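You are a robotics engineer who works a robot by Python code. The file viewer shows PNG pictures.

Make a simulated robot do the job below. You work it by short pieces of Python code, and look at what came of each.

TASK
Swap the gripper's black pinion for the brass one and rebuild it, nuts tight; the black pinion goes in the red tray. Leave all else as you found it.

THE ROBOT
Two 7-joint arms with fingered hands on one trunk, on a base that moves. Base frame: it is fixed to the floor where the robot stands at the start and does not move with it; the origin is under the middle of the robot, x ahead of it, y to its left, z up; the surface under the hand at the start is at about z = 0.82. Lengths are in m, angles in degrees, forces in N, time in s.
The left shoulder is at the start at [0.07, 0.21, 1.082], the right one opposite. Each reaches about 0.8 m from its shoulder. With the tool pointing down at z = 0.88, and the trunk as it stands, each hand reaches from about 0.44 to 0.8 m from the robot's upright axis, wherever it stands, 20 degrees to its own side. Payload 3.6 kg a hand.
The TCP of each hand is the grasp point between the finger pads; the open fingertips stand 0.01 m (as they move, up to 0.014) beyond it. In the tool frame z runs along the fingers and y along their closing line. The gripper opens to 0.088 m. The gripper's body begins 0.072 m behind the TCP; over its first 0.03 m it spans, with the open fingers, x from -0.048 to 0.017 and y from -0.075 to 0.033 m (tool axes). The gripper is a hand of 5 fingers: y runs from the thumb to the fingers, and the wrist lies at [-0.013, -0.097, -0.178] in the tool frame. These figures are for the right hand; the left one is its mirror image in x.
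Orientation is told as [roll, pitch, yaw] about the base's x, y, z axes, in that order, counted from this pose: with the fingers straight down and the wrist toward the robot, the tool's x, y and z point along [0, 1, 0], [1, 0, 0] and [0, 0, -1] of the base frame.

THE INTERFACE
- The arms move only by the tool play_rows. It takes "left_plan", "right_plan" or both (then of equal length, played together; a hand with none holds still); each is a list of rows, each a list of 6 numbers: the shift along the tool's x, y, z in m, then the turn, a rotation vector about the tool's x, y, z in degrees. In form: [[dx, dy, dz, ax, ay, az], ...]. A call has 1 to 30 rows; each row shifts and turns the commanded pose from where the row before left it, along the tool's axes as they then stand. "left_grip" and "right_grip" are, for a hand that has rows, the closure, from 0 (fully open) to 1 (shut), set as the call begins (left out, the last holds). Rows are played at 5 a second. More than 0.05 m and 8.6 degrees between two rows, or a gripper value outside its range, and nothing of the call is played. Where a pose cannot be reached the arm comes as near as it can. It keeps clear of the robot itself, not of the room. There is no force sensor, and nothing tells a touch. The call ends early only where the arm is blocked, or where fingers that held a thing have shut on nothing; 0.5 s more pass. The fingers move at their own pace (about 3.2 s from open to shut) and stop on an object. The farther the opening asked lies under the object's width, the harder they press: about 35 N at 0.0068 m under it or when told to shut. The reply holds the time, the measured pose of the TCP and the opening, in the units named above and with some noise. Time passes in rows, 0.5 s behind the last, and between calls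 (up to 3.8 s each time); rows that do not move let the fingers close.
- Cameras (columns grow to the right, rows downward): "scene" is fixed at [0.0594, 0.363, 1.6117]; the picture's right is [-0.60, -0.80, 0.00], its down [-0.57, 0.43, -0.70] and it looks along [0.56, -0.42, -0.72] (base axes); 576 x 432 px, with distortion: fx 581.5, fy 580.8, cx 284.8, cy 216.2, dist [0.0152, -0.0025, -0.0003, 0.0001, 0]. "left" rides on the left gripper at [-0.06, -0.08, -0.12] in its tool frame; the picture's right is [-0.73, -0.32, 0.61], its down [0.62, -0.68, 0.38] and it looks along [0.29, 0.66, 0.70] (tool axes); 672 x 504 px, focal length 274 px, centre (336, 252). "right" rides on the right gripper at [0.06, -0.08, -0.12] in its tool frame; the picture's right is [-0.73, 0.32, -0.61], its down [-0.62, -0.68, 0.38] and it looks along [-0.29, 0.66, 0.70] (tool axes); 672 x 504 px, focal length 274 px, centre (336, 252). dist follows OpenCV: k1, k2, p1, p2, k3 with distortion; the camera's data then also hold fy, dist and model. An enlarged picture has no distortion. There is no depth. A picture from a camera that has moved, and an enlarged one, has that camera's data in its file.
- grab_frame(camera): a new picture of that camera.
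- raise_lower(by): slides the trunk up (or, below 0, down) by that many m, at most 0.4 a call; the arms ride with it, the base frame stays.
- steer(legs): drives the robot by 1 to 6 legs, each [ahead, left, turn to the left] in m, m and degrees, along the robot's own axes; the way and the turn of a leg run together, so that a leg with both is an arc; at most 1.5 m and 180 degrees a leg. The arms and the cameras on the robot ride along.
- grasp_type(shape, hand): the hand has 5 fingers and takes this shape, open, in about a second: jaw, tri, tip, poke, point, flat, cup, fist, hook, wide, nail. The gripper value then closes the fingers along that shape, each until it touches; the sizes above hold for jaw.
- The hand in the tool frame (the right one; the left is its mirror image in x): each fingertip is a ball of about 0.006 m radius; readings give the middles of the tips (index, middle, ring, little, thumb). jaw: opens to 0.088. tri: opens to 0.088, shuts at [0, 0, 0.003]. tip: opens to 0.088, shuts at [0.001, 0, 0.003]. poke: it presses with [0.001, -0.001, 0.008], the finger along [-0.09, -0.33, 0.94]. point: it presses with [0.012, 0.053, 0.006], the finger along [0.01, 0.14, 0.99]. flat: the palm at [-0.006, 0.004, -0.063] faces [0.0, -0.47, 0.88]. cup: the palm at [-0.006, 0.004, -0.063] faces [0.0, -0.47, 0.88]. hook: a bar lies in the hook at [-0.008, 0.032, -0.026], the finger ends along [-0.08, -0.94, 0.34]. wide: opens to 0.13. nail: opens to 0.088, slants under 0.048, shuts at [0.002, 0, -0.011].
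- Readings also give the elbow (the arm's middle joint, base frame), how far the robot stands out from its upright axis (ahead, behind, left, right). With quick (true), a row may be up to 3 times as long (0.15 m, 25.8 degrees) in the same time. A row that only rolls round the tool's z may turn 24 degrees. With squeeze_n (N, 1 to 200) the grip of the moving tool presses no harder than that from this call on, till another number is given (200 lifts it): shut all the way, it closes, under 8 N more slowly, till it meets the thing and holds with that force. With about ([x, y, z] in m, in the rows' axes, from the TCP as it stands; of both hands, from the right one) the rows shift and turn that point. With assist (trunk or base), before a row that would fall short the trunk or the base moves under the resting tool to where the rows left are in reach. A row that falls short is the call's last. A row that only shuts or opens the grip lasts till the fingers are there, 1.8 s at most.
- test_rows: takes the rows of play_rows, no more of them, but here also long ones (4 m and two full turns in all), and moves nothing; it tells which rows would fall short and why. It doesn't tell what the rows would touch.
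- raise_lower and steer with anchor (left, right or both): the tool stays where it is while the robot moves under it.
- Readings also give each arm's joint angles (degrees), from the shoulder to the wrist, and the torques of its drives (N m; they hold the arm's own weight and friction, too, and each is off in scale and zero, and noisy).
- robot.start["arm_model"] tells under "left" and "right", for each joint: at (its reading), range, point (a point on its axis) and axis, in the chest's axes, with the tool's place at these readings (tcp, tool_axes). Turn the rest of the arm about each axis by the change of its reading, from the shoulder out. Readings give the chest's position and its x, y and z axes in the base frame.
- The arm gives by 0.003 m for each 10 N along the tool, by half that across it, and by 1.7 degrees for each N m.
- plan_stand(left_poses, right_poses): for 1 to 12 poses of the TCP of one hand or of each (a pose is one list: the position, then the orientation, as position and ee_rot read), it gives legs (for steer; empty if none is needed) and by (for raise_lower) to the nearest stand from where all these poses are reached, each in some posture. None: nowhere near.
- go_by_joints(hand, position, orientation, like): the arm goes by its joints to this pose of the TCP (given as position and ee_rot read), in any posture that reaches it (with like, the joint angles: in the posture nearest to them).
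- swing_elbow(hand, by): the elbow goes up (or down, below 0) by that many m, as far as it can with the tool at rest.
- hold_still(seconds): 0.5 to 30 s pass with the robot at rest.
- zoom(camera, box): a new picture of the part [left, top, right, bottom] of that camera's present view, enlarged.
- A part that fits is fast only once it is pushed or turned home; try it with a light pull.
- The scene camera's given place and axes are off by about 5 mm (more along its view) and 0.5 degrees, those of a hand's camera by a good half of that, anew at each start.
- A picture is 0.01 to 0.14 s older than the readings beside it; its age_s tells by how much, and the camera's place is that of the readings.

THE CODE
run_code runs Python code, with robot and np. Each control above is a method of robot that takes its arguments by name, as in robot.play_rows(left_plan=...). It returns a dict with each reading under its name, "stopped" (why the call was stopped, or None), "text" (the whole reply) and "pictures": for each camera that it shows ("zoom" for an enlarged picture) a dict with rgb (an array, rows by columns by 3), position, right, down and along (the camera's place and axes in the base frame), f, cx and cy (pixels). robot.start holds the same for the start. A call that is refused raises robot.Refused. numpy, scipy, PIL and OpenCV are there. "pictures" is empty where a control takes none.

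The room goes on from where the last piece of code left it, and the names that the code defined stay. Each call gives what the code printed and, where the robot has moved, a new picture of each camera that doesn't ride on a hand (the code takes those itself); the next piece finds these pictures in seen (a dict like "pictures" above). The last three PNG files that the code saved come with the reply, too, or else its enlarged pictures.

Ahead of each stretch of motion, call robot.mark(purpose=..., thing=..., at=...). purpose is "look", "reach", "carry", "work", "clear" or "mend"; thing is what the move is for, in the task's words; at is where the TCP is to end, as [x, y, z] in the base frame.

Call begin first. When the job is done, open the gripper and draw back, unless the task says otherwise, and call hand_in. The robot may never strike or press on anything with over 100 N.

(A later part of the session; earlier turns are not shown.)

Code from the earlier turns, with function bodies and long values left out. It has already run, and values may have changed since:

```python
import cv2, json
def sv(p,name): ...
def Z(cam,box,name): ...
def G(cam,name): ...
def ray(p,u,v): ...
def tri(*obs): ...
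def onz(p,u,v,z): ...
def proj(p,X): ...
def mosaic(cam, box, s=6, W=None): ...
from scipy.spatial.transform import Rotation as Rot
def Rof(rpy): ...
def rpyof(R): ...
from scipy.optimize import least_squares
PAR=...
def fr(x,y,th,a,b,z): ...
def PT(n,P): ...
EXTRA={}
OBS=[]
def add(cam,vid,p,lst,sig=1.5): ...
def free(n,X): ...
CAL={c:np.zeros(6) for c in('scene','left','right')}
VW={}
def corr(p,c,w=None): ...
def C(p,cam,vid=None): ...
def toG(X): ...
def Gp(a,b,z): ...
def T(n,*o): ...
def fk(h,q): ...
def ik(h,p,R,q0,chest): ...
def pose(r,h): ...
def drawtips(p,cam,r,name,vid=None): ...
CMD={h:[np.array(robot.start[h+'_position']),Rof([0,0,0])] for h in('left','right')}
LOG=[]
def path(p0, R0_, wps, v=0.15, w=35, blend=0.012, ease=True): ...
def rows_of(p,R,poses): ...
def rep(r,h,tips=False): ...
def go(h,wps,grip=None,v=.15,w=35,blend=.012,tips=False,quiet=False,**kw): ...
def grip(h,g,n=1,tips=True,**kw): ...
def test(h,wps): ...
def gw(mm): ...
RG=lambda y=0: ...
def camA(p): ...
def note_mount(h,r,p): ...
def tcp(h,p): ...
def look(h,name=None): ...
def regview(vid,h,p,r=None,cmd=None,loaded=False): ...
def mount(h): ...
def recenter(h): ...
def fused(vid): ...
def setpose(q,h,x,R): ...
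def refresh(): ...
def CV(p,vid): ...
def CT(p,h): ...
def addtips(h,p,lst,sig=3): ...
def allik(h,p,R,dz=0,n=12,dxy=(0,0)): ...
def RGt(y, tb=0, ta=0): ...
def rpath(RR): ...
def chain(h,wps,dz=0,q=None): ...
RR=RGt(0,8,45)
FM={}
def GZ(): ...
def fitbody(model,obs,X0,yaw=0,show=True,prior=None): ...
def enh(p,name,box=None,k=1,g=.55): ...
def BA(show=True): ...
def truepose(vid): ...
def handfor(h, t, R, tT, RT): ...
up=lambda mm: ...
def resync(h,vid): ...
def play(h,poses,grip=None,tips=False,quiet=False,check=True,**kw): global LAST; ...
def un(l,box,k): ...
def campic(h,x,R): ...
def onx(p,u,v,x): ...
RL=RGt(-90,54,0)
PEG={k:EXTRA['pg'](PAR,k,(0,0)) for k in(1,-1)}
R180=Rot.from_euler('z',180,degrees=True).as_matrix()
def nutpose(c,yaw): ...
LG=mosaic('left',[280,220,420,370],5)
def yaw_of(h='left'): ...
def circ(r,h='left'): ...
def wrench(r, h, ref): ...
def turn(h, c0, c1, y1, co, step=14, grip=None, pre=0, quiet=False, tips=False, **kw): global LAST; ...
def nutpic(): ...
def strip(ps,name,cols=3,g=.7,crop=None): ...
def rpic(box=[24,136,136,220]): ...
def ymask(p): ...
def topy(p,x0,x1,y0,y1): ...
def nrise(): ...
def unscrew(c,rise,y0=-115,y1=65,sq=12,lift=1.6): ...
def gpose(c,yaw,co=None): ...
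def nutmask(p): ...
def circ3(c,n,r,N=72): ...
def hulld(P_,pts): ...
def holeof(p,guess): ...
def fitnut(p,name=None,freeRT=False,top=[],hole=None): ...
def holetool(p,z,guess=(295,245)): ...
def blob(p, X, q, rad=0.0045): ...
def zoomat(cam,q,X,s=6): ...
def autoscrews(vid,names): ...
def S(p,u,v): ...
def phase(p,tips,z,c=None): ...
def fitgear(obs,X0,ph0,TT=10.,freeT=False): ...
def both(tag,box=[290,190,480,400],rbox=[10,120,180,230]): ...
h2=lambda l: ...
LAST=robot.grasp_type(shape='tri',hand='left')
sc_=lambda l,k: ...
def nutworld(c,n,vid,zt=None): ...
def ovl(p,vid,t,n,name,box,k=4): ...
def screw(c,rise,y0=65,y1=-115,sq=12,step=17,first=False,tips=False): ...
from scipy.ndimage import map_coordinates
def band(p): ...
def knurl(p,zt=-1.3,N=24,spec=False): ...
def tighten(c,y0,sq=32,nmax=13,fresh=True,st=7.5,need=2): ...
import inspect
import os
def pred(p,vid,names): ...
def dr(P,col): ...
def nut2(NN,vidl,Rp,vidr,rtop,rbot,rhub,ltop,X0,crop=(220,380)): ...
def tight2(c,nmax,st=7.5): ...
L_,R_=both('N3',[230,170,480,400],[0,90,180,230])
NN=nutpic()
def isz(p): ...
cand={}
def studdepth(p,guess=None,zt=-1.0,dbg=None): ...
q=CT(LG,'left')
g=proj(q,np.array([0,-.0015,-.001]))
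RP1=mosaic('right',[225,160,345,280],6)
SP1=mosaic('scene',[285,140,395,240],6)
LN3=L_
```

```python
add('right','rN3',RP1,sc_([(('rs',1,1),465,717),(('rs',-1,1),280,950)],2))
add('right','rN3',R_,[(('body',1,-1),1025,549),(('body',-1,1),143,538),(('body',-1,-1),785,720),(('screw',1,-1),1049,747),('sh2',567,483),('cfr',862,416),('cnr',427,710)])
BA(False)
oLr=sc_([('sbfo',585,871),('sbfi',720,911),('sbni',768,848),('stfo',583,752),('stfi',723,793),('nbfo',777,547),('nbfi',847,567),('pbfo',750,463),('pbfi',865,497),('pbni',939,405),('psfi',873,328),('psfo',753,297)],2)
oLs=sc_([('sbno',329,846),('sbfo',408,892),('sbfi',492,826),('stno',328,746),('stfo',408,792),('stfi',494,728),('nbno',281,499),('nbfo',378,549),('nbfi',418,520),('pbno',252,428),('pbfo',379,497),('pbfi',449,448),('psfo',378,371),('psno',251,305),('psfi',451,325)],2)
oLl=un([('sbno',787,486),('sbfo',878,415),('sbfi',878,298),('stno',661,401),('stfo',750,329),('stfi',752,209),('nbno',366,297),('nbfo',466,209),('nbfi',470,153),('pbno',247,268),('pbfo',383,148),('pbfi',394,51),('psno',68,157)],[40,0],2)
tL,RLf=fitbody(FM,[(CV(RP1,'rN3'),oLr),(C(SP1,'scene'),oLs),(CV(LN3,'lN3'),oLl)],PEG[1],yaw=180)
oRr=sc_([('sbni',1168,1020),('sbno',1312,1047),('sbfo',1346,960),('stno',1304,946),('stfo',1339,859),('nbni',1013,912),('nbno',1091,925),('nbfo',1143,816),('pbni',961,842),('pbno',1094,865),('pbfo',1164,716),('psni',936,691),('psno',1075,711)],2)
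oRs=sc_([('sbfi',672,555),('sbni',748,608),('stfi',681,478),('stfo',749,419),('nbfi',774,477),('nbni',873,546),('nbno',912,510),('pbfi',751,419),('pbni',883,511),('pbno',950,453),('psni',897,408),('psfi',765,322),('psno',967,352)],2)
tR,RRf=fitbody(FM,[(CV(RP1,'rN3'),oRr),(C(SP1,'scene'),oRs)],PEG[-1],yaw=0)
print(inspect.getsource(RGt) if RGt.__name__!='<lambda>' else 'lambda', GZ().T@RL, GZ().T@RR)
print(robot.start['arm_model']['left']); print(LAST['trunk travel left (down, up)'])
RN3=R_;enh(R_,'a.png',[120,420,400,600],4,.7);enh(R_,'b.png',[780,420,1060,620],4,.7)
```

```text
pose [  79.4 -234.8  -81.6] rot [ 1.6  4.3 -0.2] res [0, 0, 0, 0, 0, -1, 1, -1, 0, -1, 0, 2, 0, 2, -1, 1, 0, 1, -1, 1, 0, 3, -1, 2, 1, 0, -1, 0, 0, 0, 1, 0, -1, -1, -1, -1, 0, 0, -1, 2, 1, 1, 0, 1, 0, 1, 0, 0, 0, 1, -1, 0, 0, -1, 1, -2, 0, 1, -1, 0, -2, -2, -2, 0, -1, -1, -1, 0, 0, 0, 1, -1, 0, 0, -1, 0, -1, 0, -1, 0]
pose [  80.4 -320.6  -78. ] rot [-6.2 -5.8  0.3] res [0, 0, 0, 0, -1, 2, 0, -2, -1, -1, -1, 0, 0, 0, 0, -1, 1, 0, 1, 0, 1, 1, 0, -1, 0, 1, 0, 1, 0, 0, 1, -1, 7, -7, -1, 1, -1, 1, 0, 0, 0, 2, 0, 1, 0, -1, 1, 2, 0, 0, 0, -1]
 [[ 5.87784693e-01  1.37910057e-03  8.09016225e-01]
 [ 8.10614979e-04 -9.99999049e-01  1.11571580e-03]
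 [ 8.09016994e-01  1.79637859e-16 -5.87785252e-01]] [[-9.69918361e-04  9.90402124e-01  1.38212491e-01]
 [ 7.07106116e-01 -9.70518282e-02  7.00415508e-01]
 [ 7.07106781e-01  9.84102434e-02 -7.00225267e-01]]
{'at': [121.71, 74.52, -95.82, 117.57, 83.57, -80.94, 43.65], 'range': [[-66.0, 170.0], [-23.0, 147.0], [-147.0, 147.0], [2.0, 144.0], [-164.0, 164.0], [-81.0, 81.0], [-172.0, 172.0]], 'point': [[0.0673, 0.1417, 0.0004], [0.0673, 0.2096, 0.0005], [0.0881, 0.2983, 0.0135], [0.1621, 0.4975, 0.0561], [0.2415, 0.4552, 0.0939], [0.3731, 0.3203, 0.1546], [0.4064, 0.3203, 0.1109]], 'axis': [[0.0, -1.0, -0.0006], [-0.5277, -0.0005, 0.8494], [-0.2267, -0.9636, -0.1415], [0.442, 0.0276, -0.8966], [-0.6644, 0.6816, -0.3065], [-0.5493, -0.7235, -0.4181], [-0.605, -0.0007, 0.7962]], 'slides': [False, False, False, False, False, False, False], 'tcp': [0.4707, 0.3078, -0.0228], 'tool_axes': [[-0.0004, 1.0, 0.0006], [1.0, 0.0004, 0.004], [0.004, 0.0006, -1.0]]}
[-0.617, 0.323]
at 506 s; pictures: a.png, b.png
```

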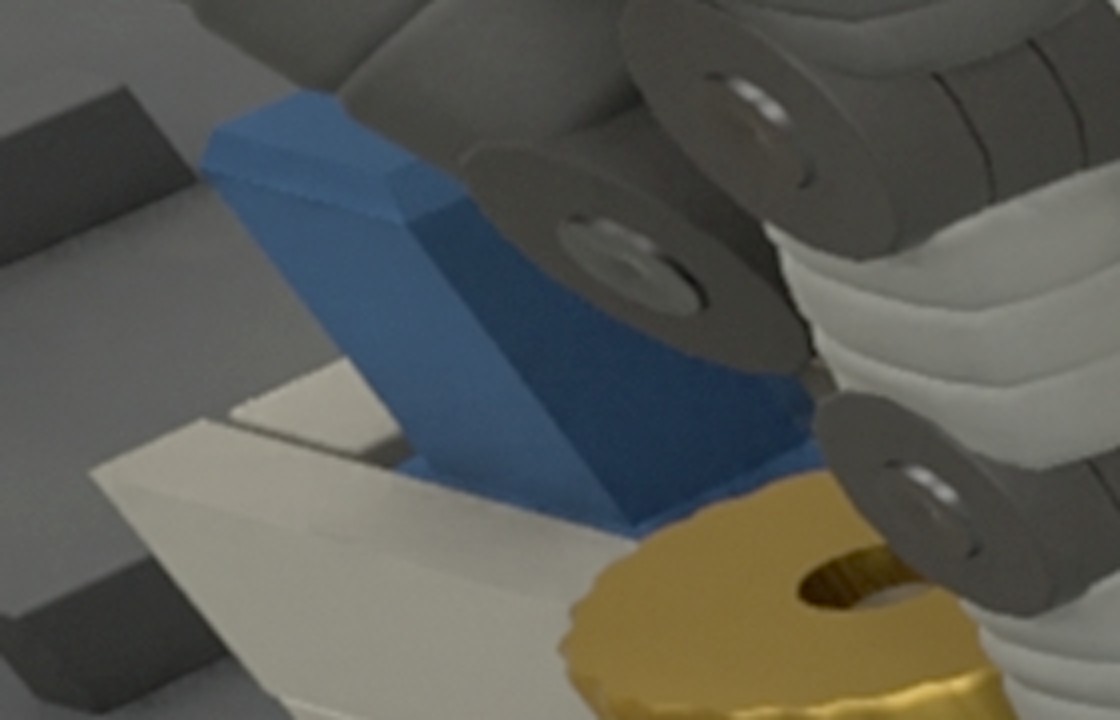

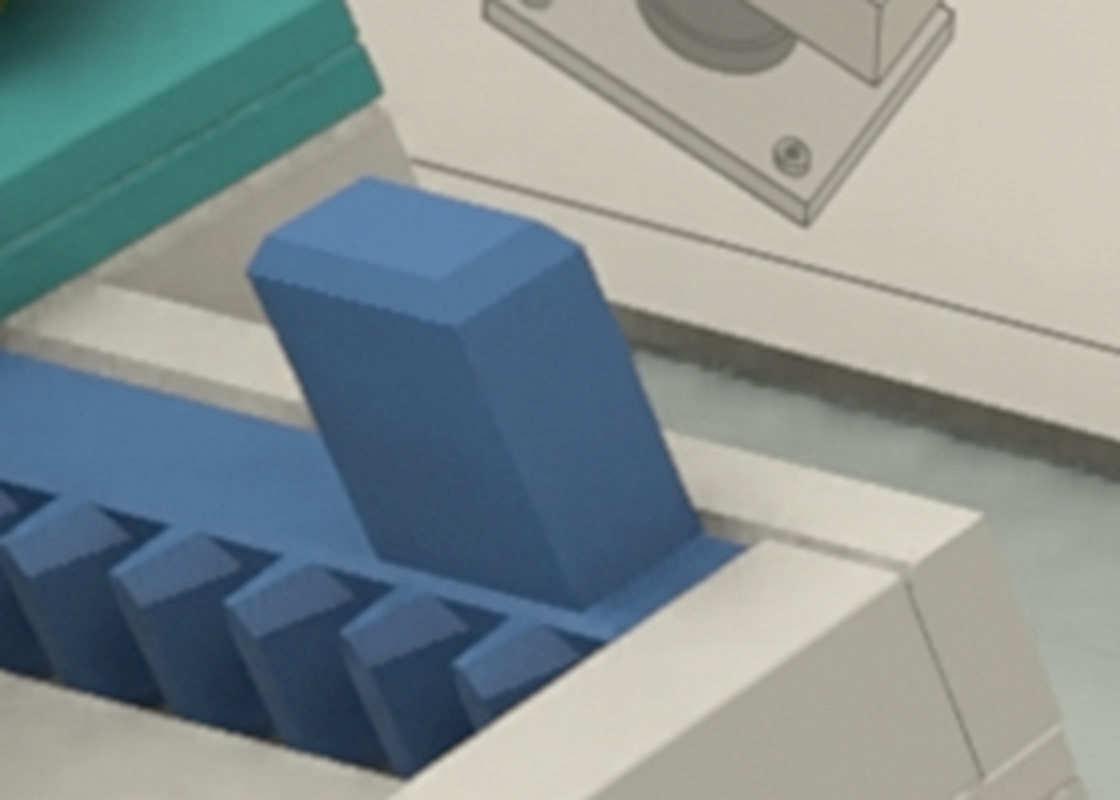

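```python
pf=un([((-1,1,'s'),248,272),((-1,-1,'s'),457,326),((1,-1,'s'),583,248),((-1,1,'t'),268,235),((-1,-1,'t'),440,279),((1,-1,'t'),536,220),((1,1,'t'),367,177),((-1,1,'b'),380,558),((-1,-1,'b'),581,610),((1,-1,'b'),702,534)],[780,420],4)
pn=un([((-1,1,'s'),200,169),((-1,-1,'s'),409,223),((-1,1,'t'),214,132),((-1,-1,'t'),384,175),((1,1,'t'),308,90),((-1,-1,'b'),631,527)],[120,420],4)
q=CV(RN3,'rN3')
def ppt(c,k,D):
    i,j,l=k;ha,hb,ch,z0,zs,zt=D;e=ch if l=='t' else 0
    return Gp(c[0]+i*(ha-e),c[1]+j*(hb-e),{'b':z0,'s':zs,'t':zt}[l])
def f(x): return np.r_[np.ravel([proj(q,ppt((x[0],x[1]),k,x[3:]))-[u,v] for k,u,v in pf]+[proj(q,ppt((-x[0],x[2]),k,x[3:]))-[u,v] for k,u,v in pn]),(x[0]-24)/.3]
s=least_squares(f,[24,-64,64,5,7,1,-1,18.5,20.5]);print(s.x.round(2),s.fun.round(1));PD=s.x[3:];POSTF=s.x[:2].copy();POSTN=np.array([-s.x[0],s.x[2]])
# grasp pose for the left finger
Rn=GZ()@R180 if R180.shape==(3,3) and abs(R180[0,0]+1)<1e-6 else R180
print((GZ().T@Rn).round(2))
Dl=RLf@Rn.T
gl=(tL+Dl@GZ()@np.array([-2.6,-3,14.6])/1e3,Dl@RL);print(toG(gl[0]),rpyof(gl[1]).round(1))
x,R=CMD['left']
wp=[(x+up(22),R),(Gp(15,-130,45),Rof([30,0,-75])),(gl[0]-gl[1][:,2]*.04,gl[1]),gl]
test('left',wp)
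print(allik('left',*gl)); print(allik('left',Gp(-26.6,61,15),RL),allik('left',Gp(-26.6,61,45),RL))
```

```text
[ 24.85 -63.76  64.69   4.47   7.16   1.3   -0.58  18.18  20.28] [ 0.4 -0.5  1.7 -0.1 -1.1  1.4  0.8 -0.9  1.7 -0.5 -1.8  1.5 -3.   1.1
  0.2 -0.8  1.8 -0.  -1.1  0.5 -1.7  0.2 -1.5  1.1 -0.9 -0.7 -0.5  0.4
  5.5 -2.9 -0.4  0.3  2.8]
[[-1. -0.  0.]
 [ 0. -1.  0.]
 [ 0.  0.  1.]]
[  77.9 -238.2  -67. ] [ 49.7   1.6 -80.8]
every row is in reach
left fingertips at the last pose, as now bent (base frame): [[0.633, -0.166, 0.83], [0.644, -0.166, 0.841], [0.604, -0.162, 0.894], [0.608, -0.161, 0.903], [0.632, -0.166, 0.845]]
[([75.0, -2.0, -90.0, 67.0, 30.0, -42.0, -6.0], 21), ([101.0, -12.0, -132.0, 67.0, -143.0, 25.0, -142.0], 11), ([68.0, -2.0, -79.0, 67.0, -154.0, 46.0, 163.0], 9)]
[([107.0, 59.0, -119.0, 138.0, 19.0, -43.0, 17.0], 6), ([63.0, 61.0, -71.0, 138.0, -149.0, 53.0, 169.0], 3), ([114.0, 56.0, -126.0, 138.0, -164.0, 41.0, -157.0], 0)] [([106.0, 61.0, -111.0, 139.0, 30.0, -44.0, 9.0], 5), ([76.0, 62.0, -78.0, 139.0, -143.0, 53.0, 172.0], 0), ([127.0, 54.0, -134.0, 139.0, -160.0, 38.0, -152.0], 4)]
at 506 s; pictures: scene
```

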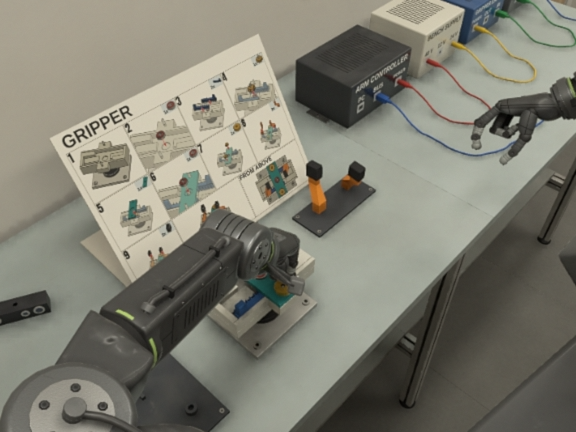

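```python
robot.mark(purpose='reach',thing='left finger',at=gl[0].tolist())
go('left',[(x+up(24),R),(Gp(15,-135,42),Rof([30,0,-75])),(gl[0]-gl[1][:,2]*.05,gl[1]),(gl[0]-gl[1][:,2]*.026,gl[1])],grip=gw(36),v=.15,w=35,blend=.008,tips=True)
L_,R_=both('F1',[270,210,440,370],[225,160,345,280]);enh(L_,'l.png',None,1,.7);enh(R_,'r.png',None,1,.7)
q=CV(L_,'lF1');print({k:proj(q,tL+RLf@np.array(v)/1e3).round().tolist() for k,v in FM.items()});pred(L_,'lF1',[('rs',i,j) for i in(1,-1) for j in(1,-1)])
```

```text
left t 509.3 G [  55.2 -237.4  -50.8] rot [49.6, 1.7, -81.0] err [-2.9  1.2 -0.6] [-0.1  0.1 -0.2] w 0.0364 
  tips [[-7.1, 24.1, 2.7], [7.8, 23.9, 2.7], [20.8, -5.9, -47.0], [31.0, -7.2, -51.6], [0.1, -25.3, 1.9]] 
  q [91.5, -1.9, -110.0, 75.4, 34.7, -39.0, 16.2] tq [15.28, 0.22, 5.85, -1.35, -0.41, 0.21, 0.07] elbow [0.3753, 0.1726, 1.0752] chest [0.002, -0.0022, 1.0799]
  cam-tcp [  56.3 -236.   -51.8] [ 49.52   1.66 -80.89] mount [ -59.1  -80.5 -119. ]
{'sbno': [757.0, 741.0], 'stno': [572.0, 808.0], 'nbno': [317.0, 835.0], 'pbno': [213.0, 911.0], 'psno': [11.0, 984.0], 'sbni': [673.0, 583.0], 'stni': [500.0, 642.0], 'nbni': [293.0, 759.0], 'pbni': [180.0, 785.0], 'psni': [-12.0, 851.0], 'sbfo': [773.0, 666.0], 'stfo': [574.0, 736.0], 'nbfo': [299.0, 759.0], 'pbfo': [177.0, 817.0], 'psfo': [-49.0, 896.0], 'sbfi': [682.0, 503.0], 'stfi': [497.0, 565.0], 'nbfi': [274.0, 680.0], 'pbfi': [142.0, 683.0], 'psfi': [-71.0, 754.0]}
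('rs', 1, 1) [ 905. 1070.]; ('rs', 1, -1) [369.  97.]; ('rs', -1, 1) [1072.  819.]; ('rs', -1, -1) [ 367. -210.];
at 509 s; pictures: scene, l.png, r.png
```

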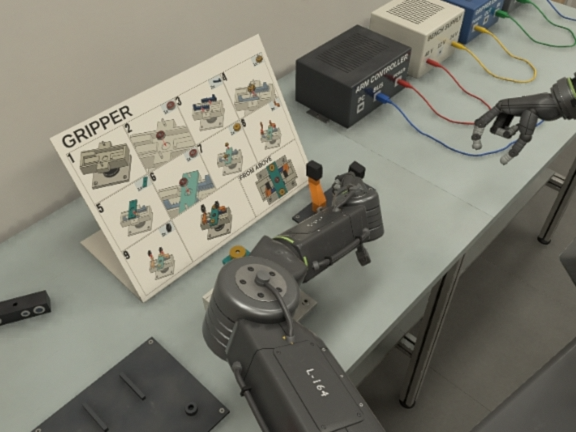

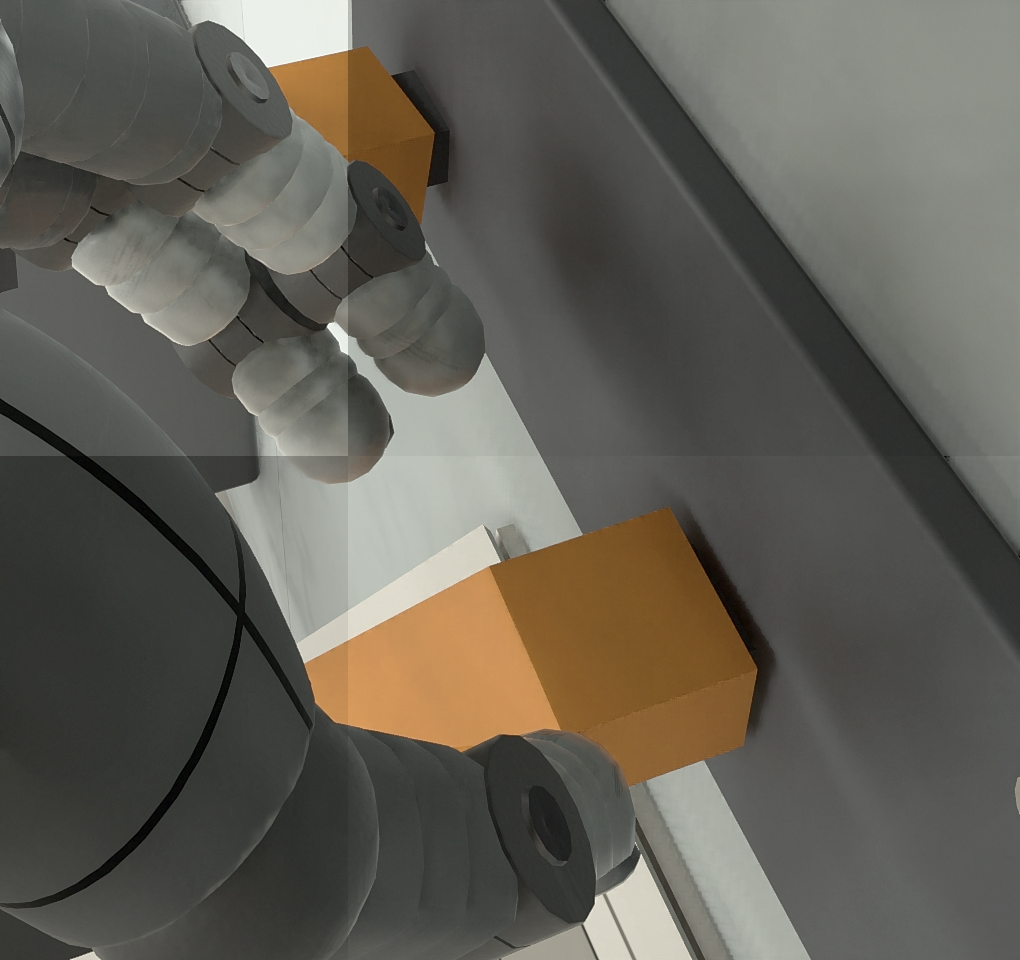

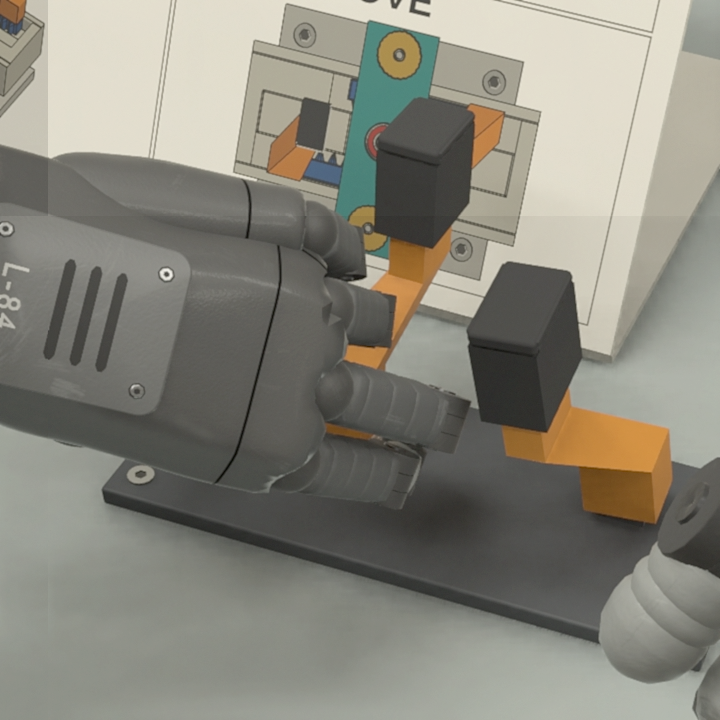

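```python
EXTRA['fL']=lambda P,i,j: tL+RLf@np.array(FM[i])/1e3
EXTRA['fR']=lambda P,i,j: tR+RRf@np.array(FM[i])/1e3
add('left','lF1',L_,[(('fL','sbno',0),743,745),(('fL','sbfo',0),757,668),(('fL','sbfi',0),670,507),(('fL','stfi',0),490,567),(('fR','sbni',0),435,132),(('fR','sbno',0),368,47)])
BA(False);xt,Rt=truepose('lF1');off=xt-CMD['left'][0];print('true-cmd',(GZ().T@off*1000).round(1),rpyof(Rt).round(1))
q=CV(L_,'lF1');print([(o[3][1],(proj(q,PT(o[3],PAR))-[o[4],o[5]]).round(1).tolist()) for o in OBS[-6:]])
gl=(tL+Dl@GZ()@np.array([-2.6,-3.2,15.3])/1e3-off,Dl@RL);print(toG(gl[0]))
```

```text
true-cmd [-1.8  1.4 -1.4] [ 49.5   1.7 -80.9]
[('sbno', [1.1, -2.0]), ('sbfo', [1.9, 0.9]), ('sbfi', [0.1, -0.2]), ('stfi', [-3.8, 0.7]), ('sbni', [-0.2, 0.9]), ('sbno', [-0.0, -0.7])]
[  79.9 -239.8  -65. ]
at 509 s; pictures: none, as the robot has not moved
```

```python
go('left',[gl],v=.05,quiet=True)
def fpic(h): return robot.zoom(camera=h,box=[262,240,422,360] if h=='left' else [250,240,410,360])['pictures']['zoom']
pa=fpic('left')
grip('left',1,1,squeeze_n=16)
pb=fpic('left');pc=rpic([225,175,345,265]);strip([pa,pb,pc],'s3.png')
```

```text
left t 513.9 G [  76.9 -239.9  -67.2] rot [49.6, 1.6, -81.1] err [-3.  -0.1 -2.2] [-0.1 -0.  -0.3] w 0.0112 
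  tips [[-8.1, 7.5, 3.9], [7.7, 8.2, 2.7], [20.8, -6.2, -50.9], [30.1, -7.2, -56.3], [0.5, -18.8, 3.1]] 
  q [84.8, -2.3, -104.2, 68.2, 34.4, -37.1, 6.7] tq [16.1, 0.32, 5.46, -0.72, -0.46, -0.03, 0.0] elbow [0.3734, 0.1715, 1.0474] chest [0.0023, -0.0031, 1.0812]
at 514 s; pictures: scene
```

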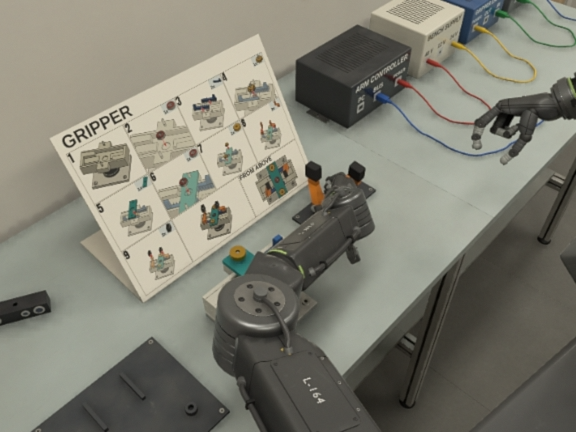

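View /workdir/runs/start0/s3.png

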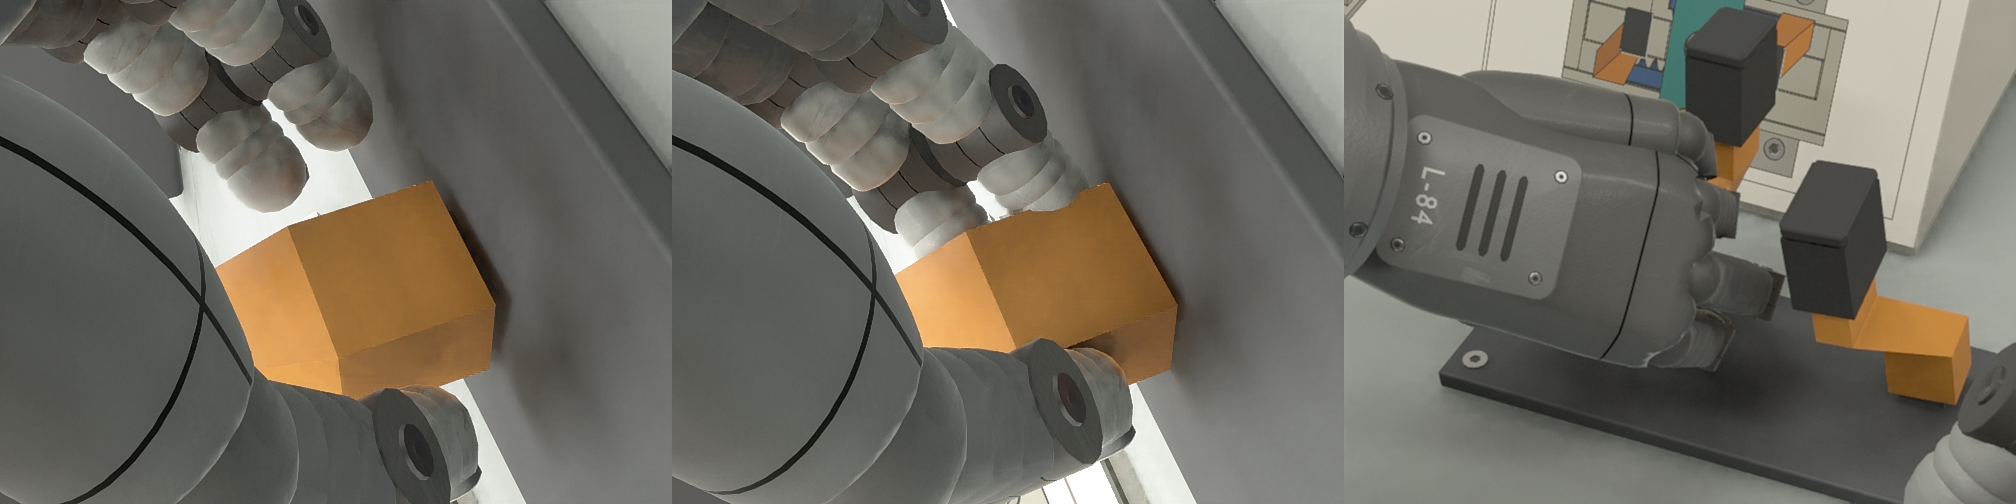

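```python
x,R=CMD['left']
offN=np.zeros(3)
tg=(Gp(-24.5-2.6,64.5-3.8,28+15.3),RL)
robot.mark(purpose='carry',thing='left finger',at=(tg[0]-up(28)).tolist())
ax=(RLf[:,2]+np.array([0,0,1]))/2
ps=[(x+ax*d/1e3,R) for d in(2,6,11,17,24)]
ps+=path(*ps[-1],[(Gp(72,-228,22),RL),(Gp(38,-130,57),RL),(Gp(-18,40,58),RL),tg],.15,35,.012)
play('left',ps,tips=True)
L_,R_=both('F2',[250,190,520,430],[0,40,180,230]);S_=mosaic('scene',[180,200,330,345],6);enh(L_,'l.png',None,1,.7);enh(R_,'r.png',None,1,.7);enh(S_,'c.png',None,1,.7)
```

```text
left t 518.3 G [-29.1  61.2  41.2] rot [54.0, 0.0, -80.4] err [-2.   0.5 -2.1] [0.  0.  0.1] w 0.0103 
  tips [[-6.0, 6.7, 3.5], [5.4, 8.7, 4.7], [21.5, -3.8, -54.6], [30.8, -4.2, -59.6], [2.7, -18.9, 1.7]] 
  q [89.4, 62.9, -92.7, 140.0, 33.6, -49.1, -0.6] tq [9.04, 0.38, 5.54, 0.49, -0.55, 0.39, 0.07] elbow [0.2336, 0.4721, 1.0761] chest [0.0029, -0.0012, 1.0815]
  cam-tcp [-27.5  64.   41.5] [ 5.398e+01  1.000e-02 -8.050e+01] mount [ -57.7  -82.5 -119.1]
at 518 s; pictures: scene, l.png, r.png, c.png
```

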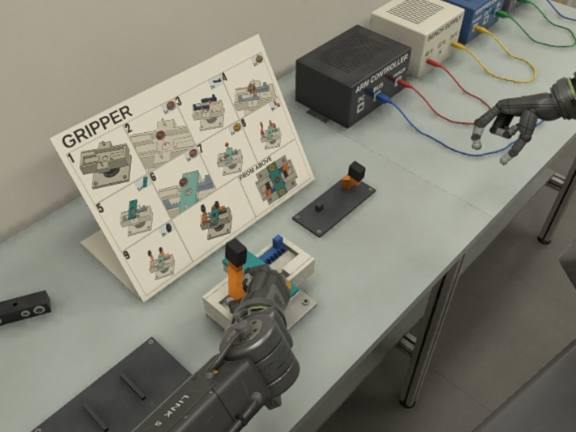

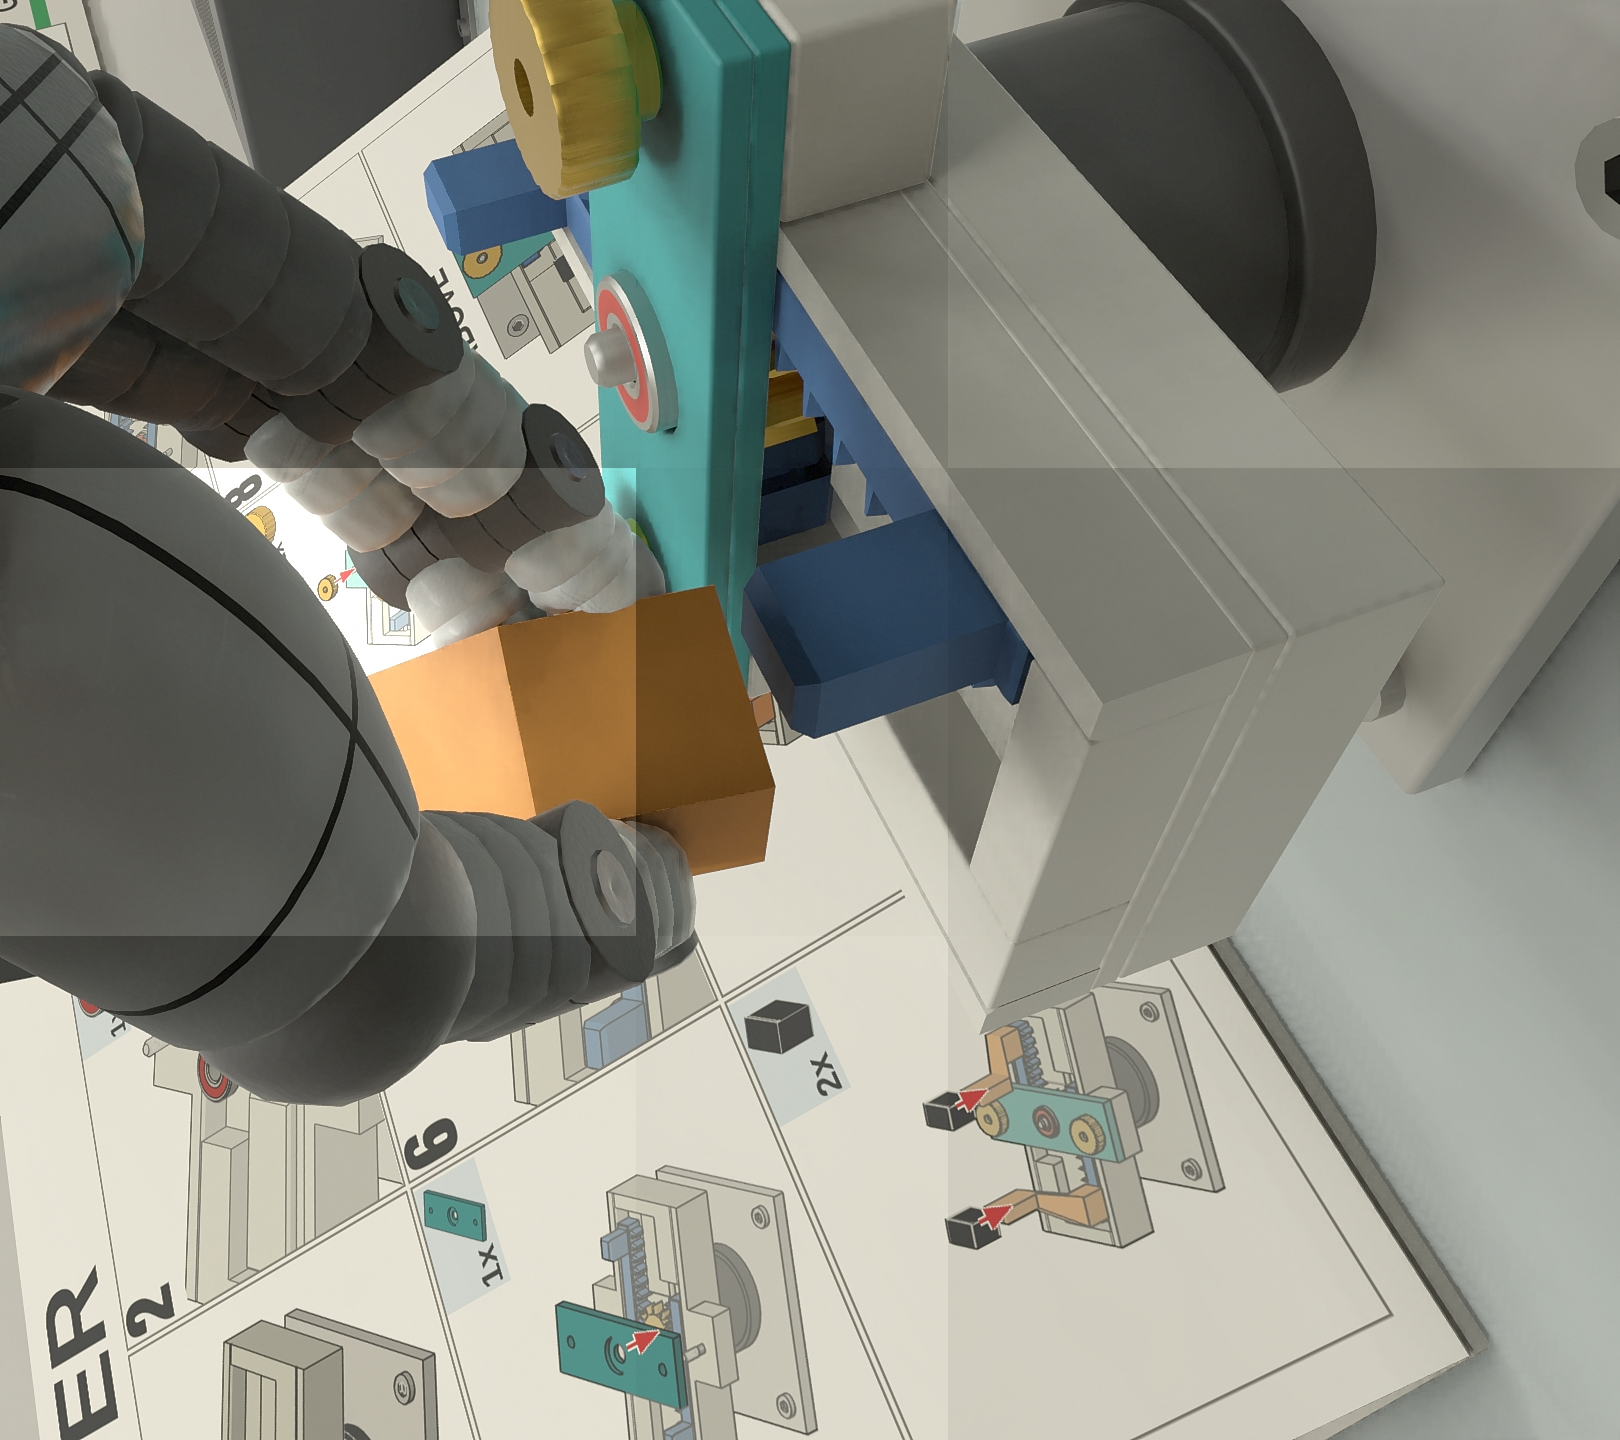

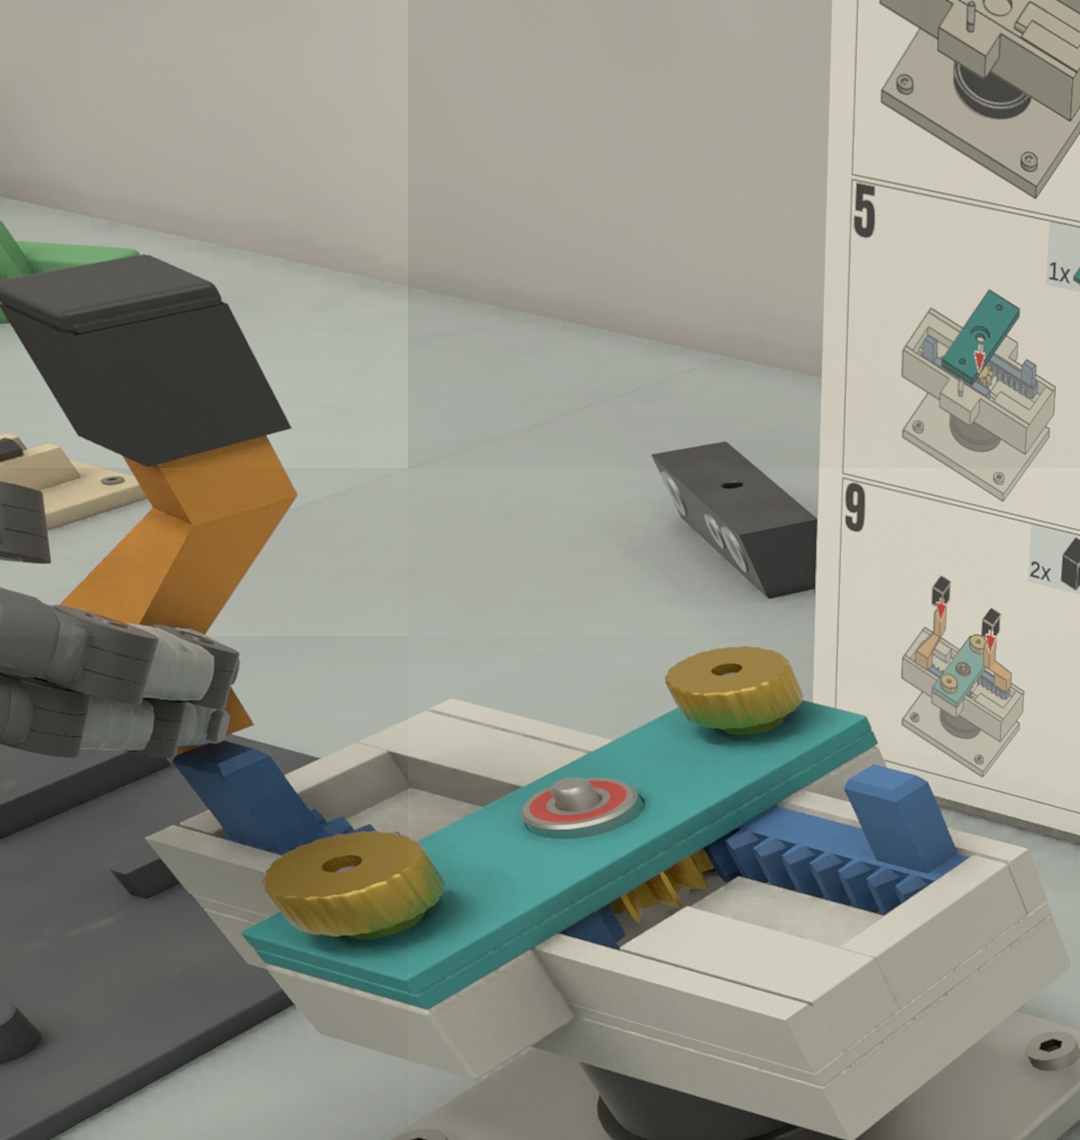

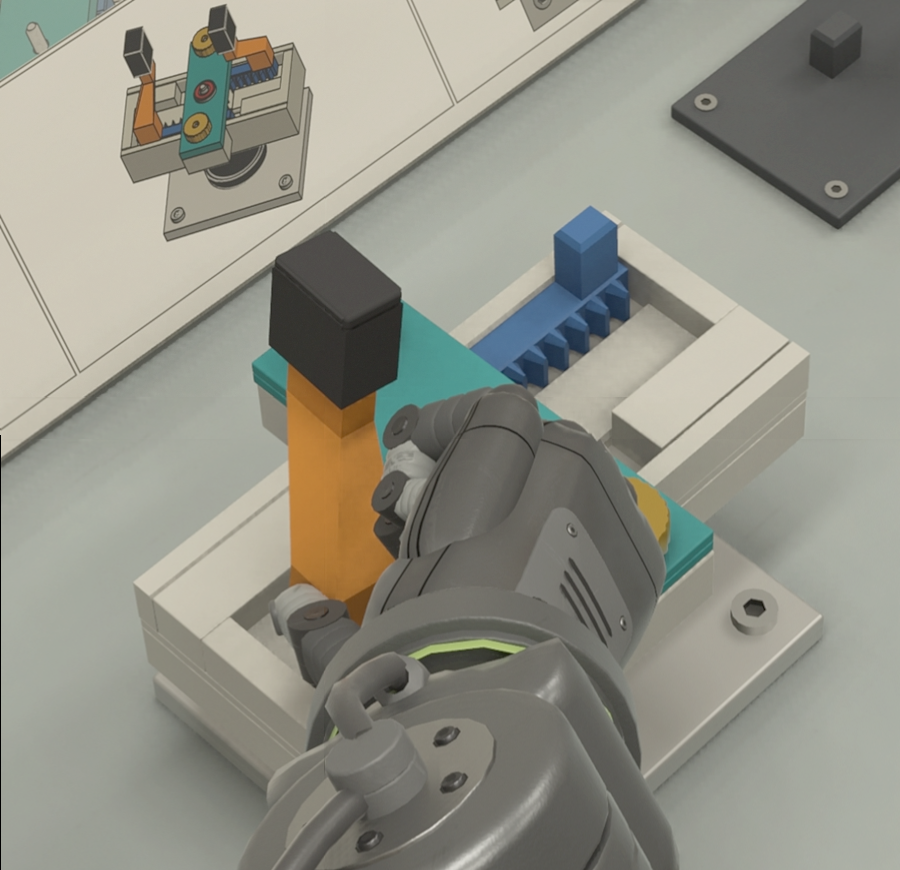

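```python
PAR.update(pfa=.0245,pfb=-.064,pna=-.0245,pnb=.0645,pha=.0045,phb=.007,pch=.0013,pz0=-.0006,pzs=.0182,pzt=.0203)
def postpt(P,w,k):
    i,j,l=k;e=P['pch'] if l=='t' else 0
    return fr(P['cx'],P['cy'],P['th'],P['p'+w+'a']+i*(P['pha']-e),P['p'+w+'b']+j*(P['phb']-e),P['zb']+P[{'b':'pz0','s':'pzs','t':'pzt'}[l]])
EXTRA['post']=postpt
PN=lambda i,j,l:('post','n',(i,j,l));PF=lambda i,j,l:('post','f',(i,j,l))
add('right','rN3',RN3,[(('post','f',k),u,v) for k,u,v in pf]+[(('post','n',k),u,v) for k,u,v in pn if k!=(1,1,'t')])
add('left','lF2',L_,[(PN(-1,-1,'s'),761,567),(PN(-1,1,'s'),816,683),(PN(1,1,'s'),814,738),(PN(-1,-1,'t'),744,591),(PN(-1,1,'t'),792,685),(PN(1,1,'t'),791,727),(PN(-1,1,'b'),1006,622),(PN(1,1,'b'),993,679),(('body',-1,1),1102,702),(('body',1,1),980,1034),('sh2',594,358),(PF(-1,-1,'s'),437,156),(PF(-1,1,'s'),455,214),(PF(1,1,'s'),461,256)])
add('right','rF2',R_,[(PN(-1,1,'s'),173,762),(PN(-1,-1,'s'),225,776),(PN(1,-1,'s'),270,758),(('body',1,1),451,698),(('body',1,-1),1027,849),(('body',-1,1),146,838),(('body',-1,-1),787,1020),(('screw',1,-1),1050,1046),('sh2',569,783)])
add('scene','s',S_,[(PF(1,1,'s'),554,236),(PF(-1,1,'s'),580,255),(PF(-1,-1,'s'),617,226),(PF(-1,1,'b'),581,299),(PF(-1,-1,'b'),617,271),(PF(1,1,'b'),555,281)])
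BA(False);print({k:round(PAR[k]*1000,2) for k in 'pfa pfb pna pnb pha phb pch pz0 pzs pzt'.split()})
def resid(n):
    print([(proj(corr(o[2],CAL[o[0]],VW.get(o[1])),PT(o[3],PAR))-[o[4],o[5]]).round().astype(int).tolist() for o in OBS[-n:]])
resid(29)
ol=[('sbfi',713,586),('sbfo',775,787),('sbno',764,860),('stfi',499,627)]
orr=[('pbfo',79,435),('pbfi',149,466),('pbni',290,428),('psfi',73,333),('psni',228,304),('nbfo',154,510),('nbfi',191,525),('nbni',297,495),('sbni',253,726)]
os_=[('pbno',269,344),('pbfo',341,409),('pbfi',398,372),('psno',272,266),('psfo',345,330),('psfi',403,294),('nbfo',341,437),('stno',290,568),('stfo',343,602)]
t1,R1_=fitbody(FM,[(CV(L_,'lF2'),ol),(CV(R_,'rF2'),orr),(C(S_,'scene'),os_)],Gp(-24,64,28),yaw=180)
print('hand true',toG(truepose('lF2')[0]),'cmd',toG(CMD['left'][0]))
Rn=GZ()@Rot.from_euler('z',180,degrees=True).as_matrix()
for z in(24,0):
    h_=handfor('left',t1,R1_,Gp(PAR['pna']*1e3,PAR['pnb']*1e3,z),Rn);print(toG(h_[0]),rpyof(h_[1]).round(1),allik('left',*h_)[:1])
```

```text
{'pfa': np.float64(24.66), 'pfb': np.float64(-64.24), 'pna': np.float64(-24.4), 'pnb': np.float64(64.0), 'pha': np.float64(4.85), 'phb': np.float64(6.9), 'pch': np.float64(1.22), 'pz0': np.float64(-0.27), 'pzs': np.float64(18.5), 'pzt': np.float64(20.56)}
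[[-2, 0], [6, 0], [0, 0], [0, 0], [2, 2], [-1, 0], [0, -1], [-2, -2], [1, 0], [-1, 0], [-2, 4], [-4, 4], [2, -4], [1, -3], [1, 0], [-1, 0], [-1, -2], [0, 1], [1, 0], [0, 0], [-1, 0], [1, 0], [0, 1], [-1, -1], [0, -1], [-1, -1], [0, 1], [-1, 1], [0, 1]]
pose [-24.8  69.6  26.1] rot [ 8.4  0.5 -3.9] res [-1, -1, -2, 0, -2, 1, -9, 1, 1, 1, 0, 1, 2, 1, 0, 3, -1, -1, 0, -2, 4, 2, 2, 1, 1, -1, 0, 3, 0, 2, -1, 8, 0, 5, 1, 5, -1, 9, -1, 4, 2, -4, -7, 4]
hand true [-28.1  62.   40.7] cmd [-27.   60.7  43.1]
[-26.3  57.6  42.1] [ 54.2  -8.4 -76.6] [([79.0, 63.0, -86.0, 140.0, 22.0, -49.0, 9.0], 4)]
[-26.3  57.6  18.1] [ 54.2  -8.4 -76.6] [([61.0, 62.0, -72.0, 140.0, 20.0, -50.0, 2.0], 4)]
at 518 s; pictures: none, as the robot has not moved
```

```python
xt,Rt=truepose('lF2')
print('tips in socket frame',((np.array(LAST['left_fingertips'])[[0,1,4]]@Rt.T+xt-t1)@R1_*1000).round(1).tolist())
PNc=lambda z:Gp(PAR['pna']*1e3,PAR['pnb']*1e3,z)
h_=handfor('left',t1,R1_,PNc(23),Rn)
go('left',[h_],v=.02,w=15,tips=True)
L_,R_=both('F3',[290,230,470,380],[0,70,110,200]);enh(L_,'l.png',None,1,.7);enh(R_,'r.png',None,2,.7)
```

```text
tips in socket frame [[3.2, 13.2, 9.6], [-4.5, 13.4, 18.4], [1.4, -13.5, 13.9]]
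left t 519.8 G [-27.7  58.4  39.6] rot [54.3, -8.3, -76.7] err [-1.4  0.8 -1.5] [ 0.1  0.1 -0.1] w 0.0109 
  tips [[-7.0, 8.8, 3.6], [7.7, 7.1, 3.4], [21.5, -3.8, -54.6], [30.8, -4.2, -59.6], [-1.7, -18.8, 2.3]] 
  q [84.8, 63.8, -91.9, 141.2, 21.3, -48.1, 12.2] tq [9.04, -0.06, 5.71, 0.97, -0.59, 0.24, 0.05] elbow [0.2315, 0.4722, 1.0642] chest [0.0019, -0.0003, 1.0784]
  cam-tcp [-27.4  60.2  39.7] [ 54.29  -8.22 -76.7 ] mount [ -58.4  -81.3 -120.3]
Traceback (most recent call last):
  File "code141", line 6, in <module>
    L_,R_=both('F3',[290,230,470,380],[0,70,110,200]);enh(L_,'l.png',None,1,.7);enh(R_,'r.png',None,2,.7)
          ~~~~^^^^^^^^^^^^^^^^^^^^^^^^^^^^^^^^^^^^^^^
  File "code96", line 5, in both
    p=look('left');regview('l'+tag,'left',p);L_=mosaic('left',box,6);R_=mosaic('right',rbox,6);regview('r'+tag,'right',R_);return L_,R_
                                                                        ~~~~~~^^^^^^^^^^^^^^^^
  File "code7", line 10, in mosaic
    p=robot.zoom(camera=cam,box=[x,y,x+bw,y+bh])['pictures']['zoom']
      ~~~~~~~~~~^^^^^^^^^^^^^^^^^^^^^^^^^^^^^^^^
Refused: -2 is not a number from 0 to 672
at 520 s; pictures: scene, 1270_zoom.png, 1271_zoom.png, 1272_zoom.png
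```

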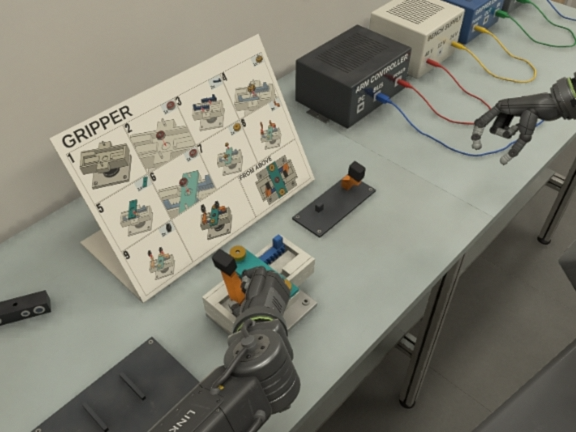

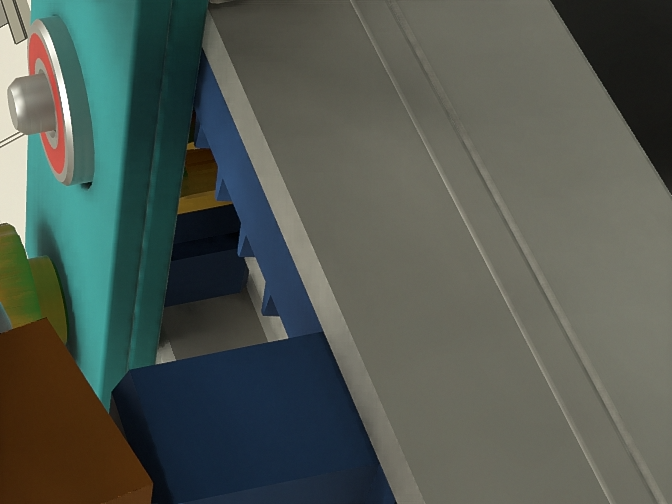

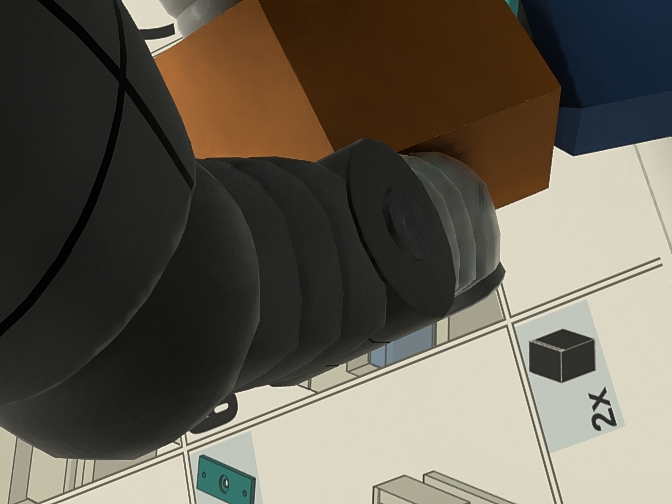

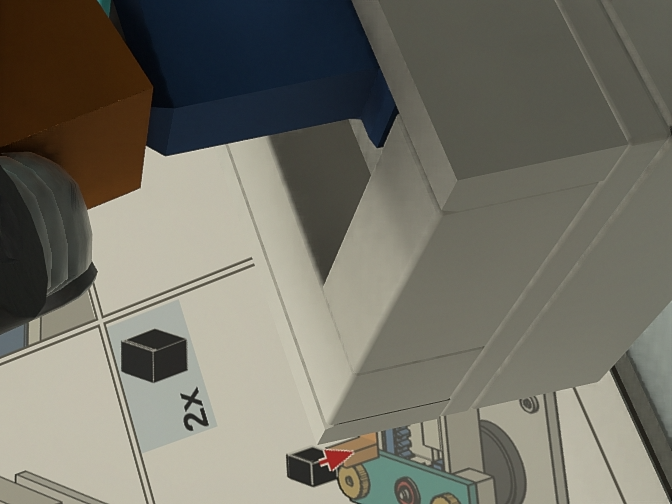

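```python
L_,R_=both('F3',[290,230,470,380],[0,50,180,230]);S_=mosaic('scene',[190,235,310,330],6);enh(L_,'l.png',None,1,.55);enh(R_,'r.png',None,1,.7);enh(S_,'c.png',None,2,.7)
```

```text
cam-tcp [-27.4  60.2  39.7] [ 54.29  -8.22 -76.7 ] mount [ -58.4  -81.3 -120.3]
at 520 s; pictures: l.png, r.png, c.png
```

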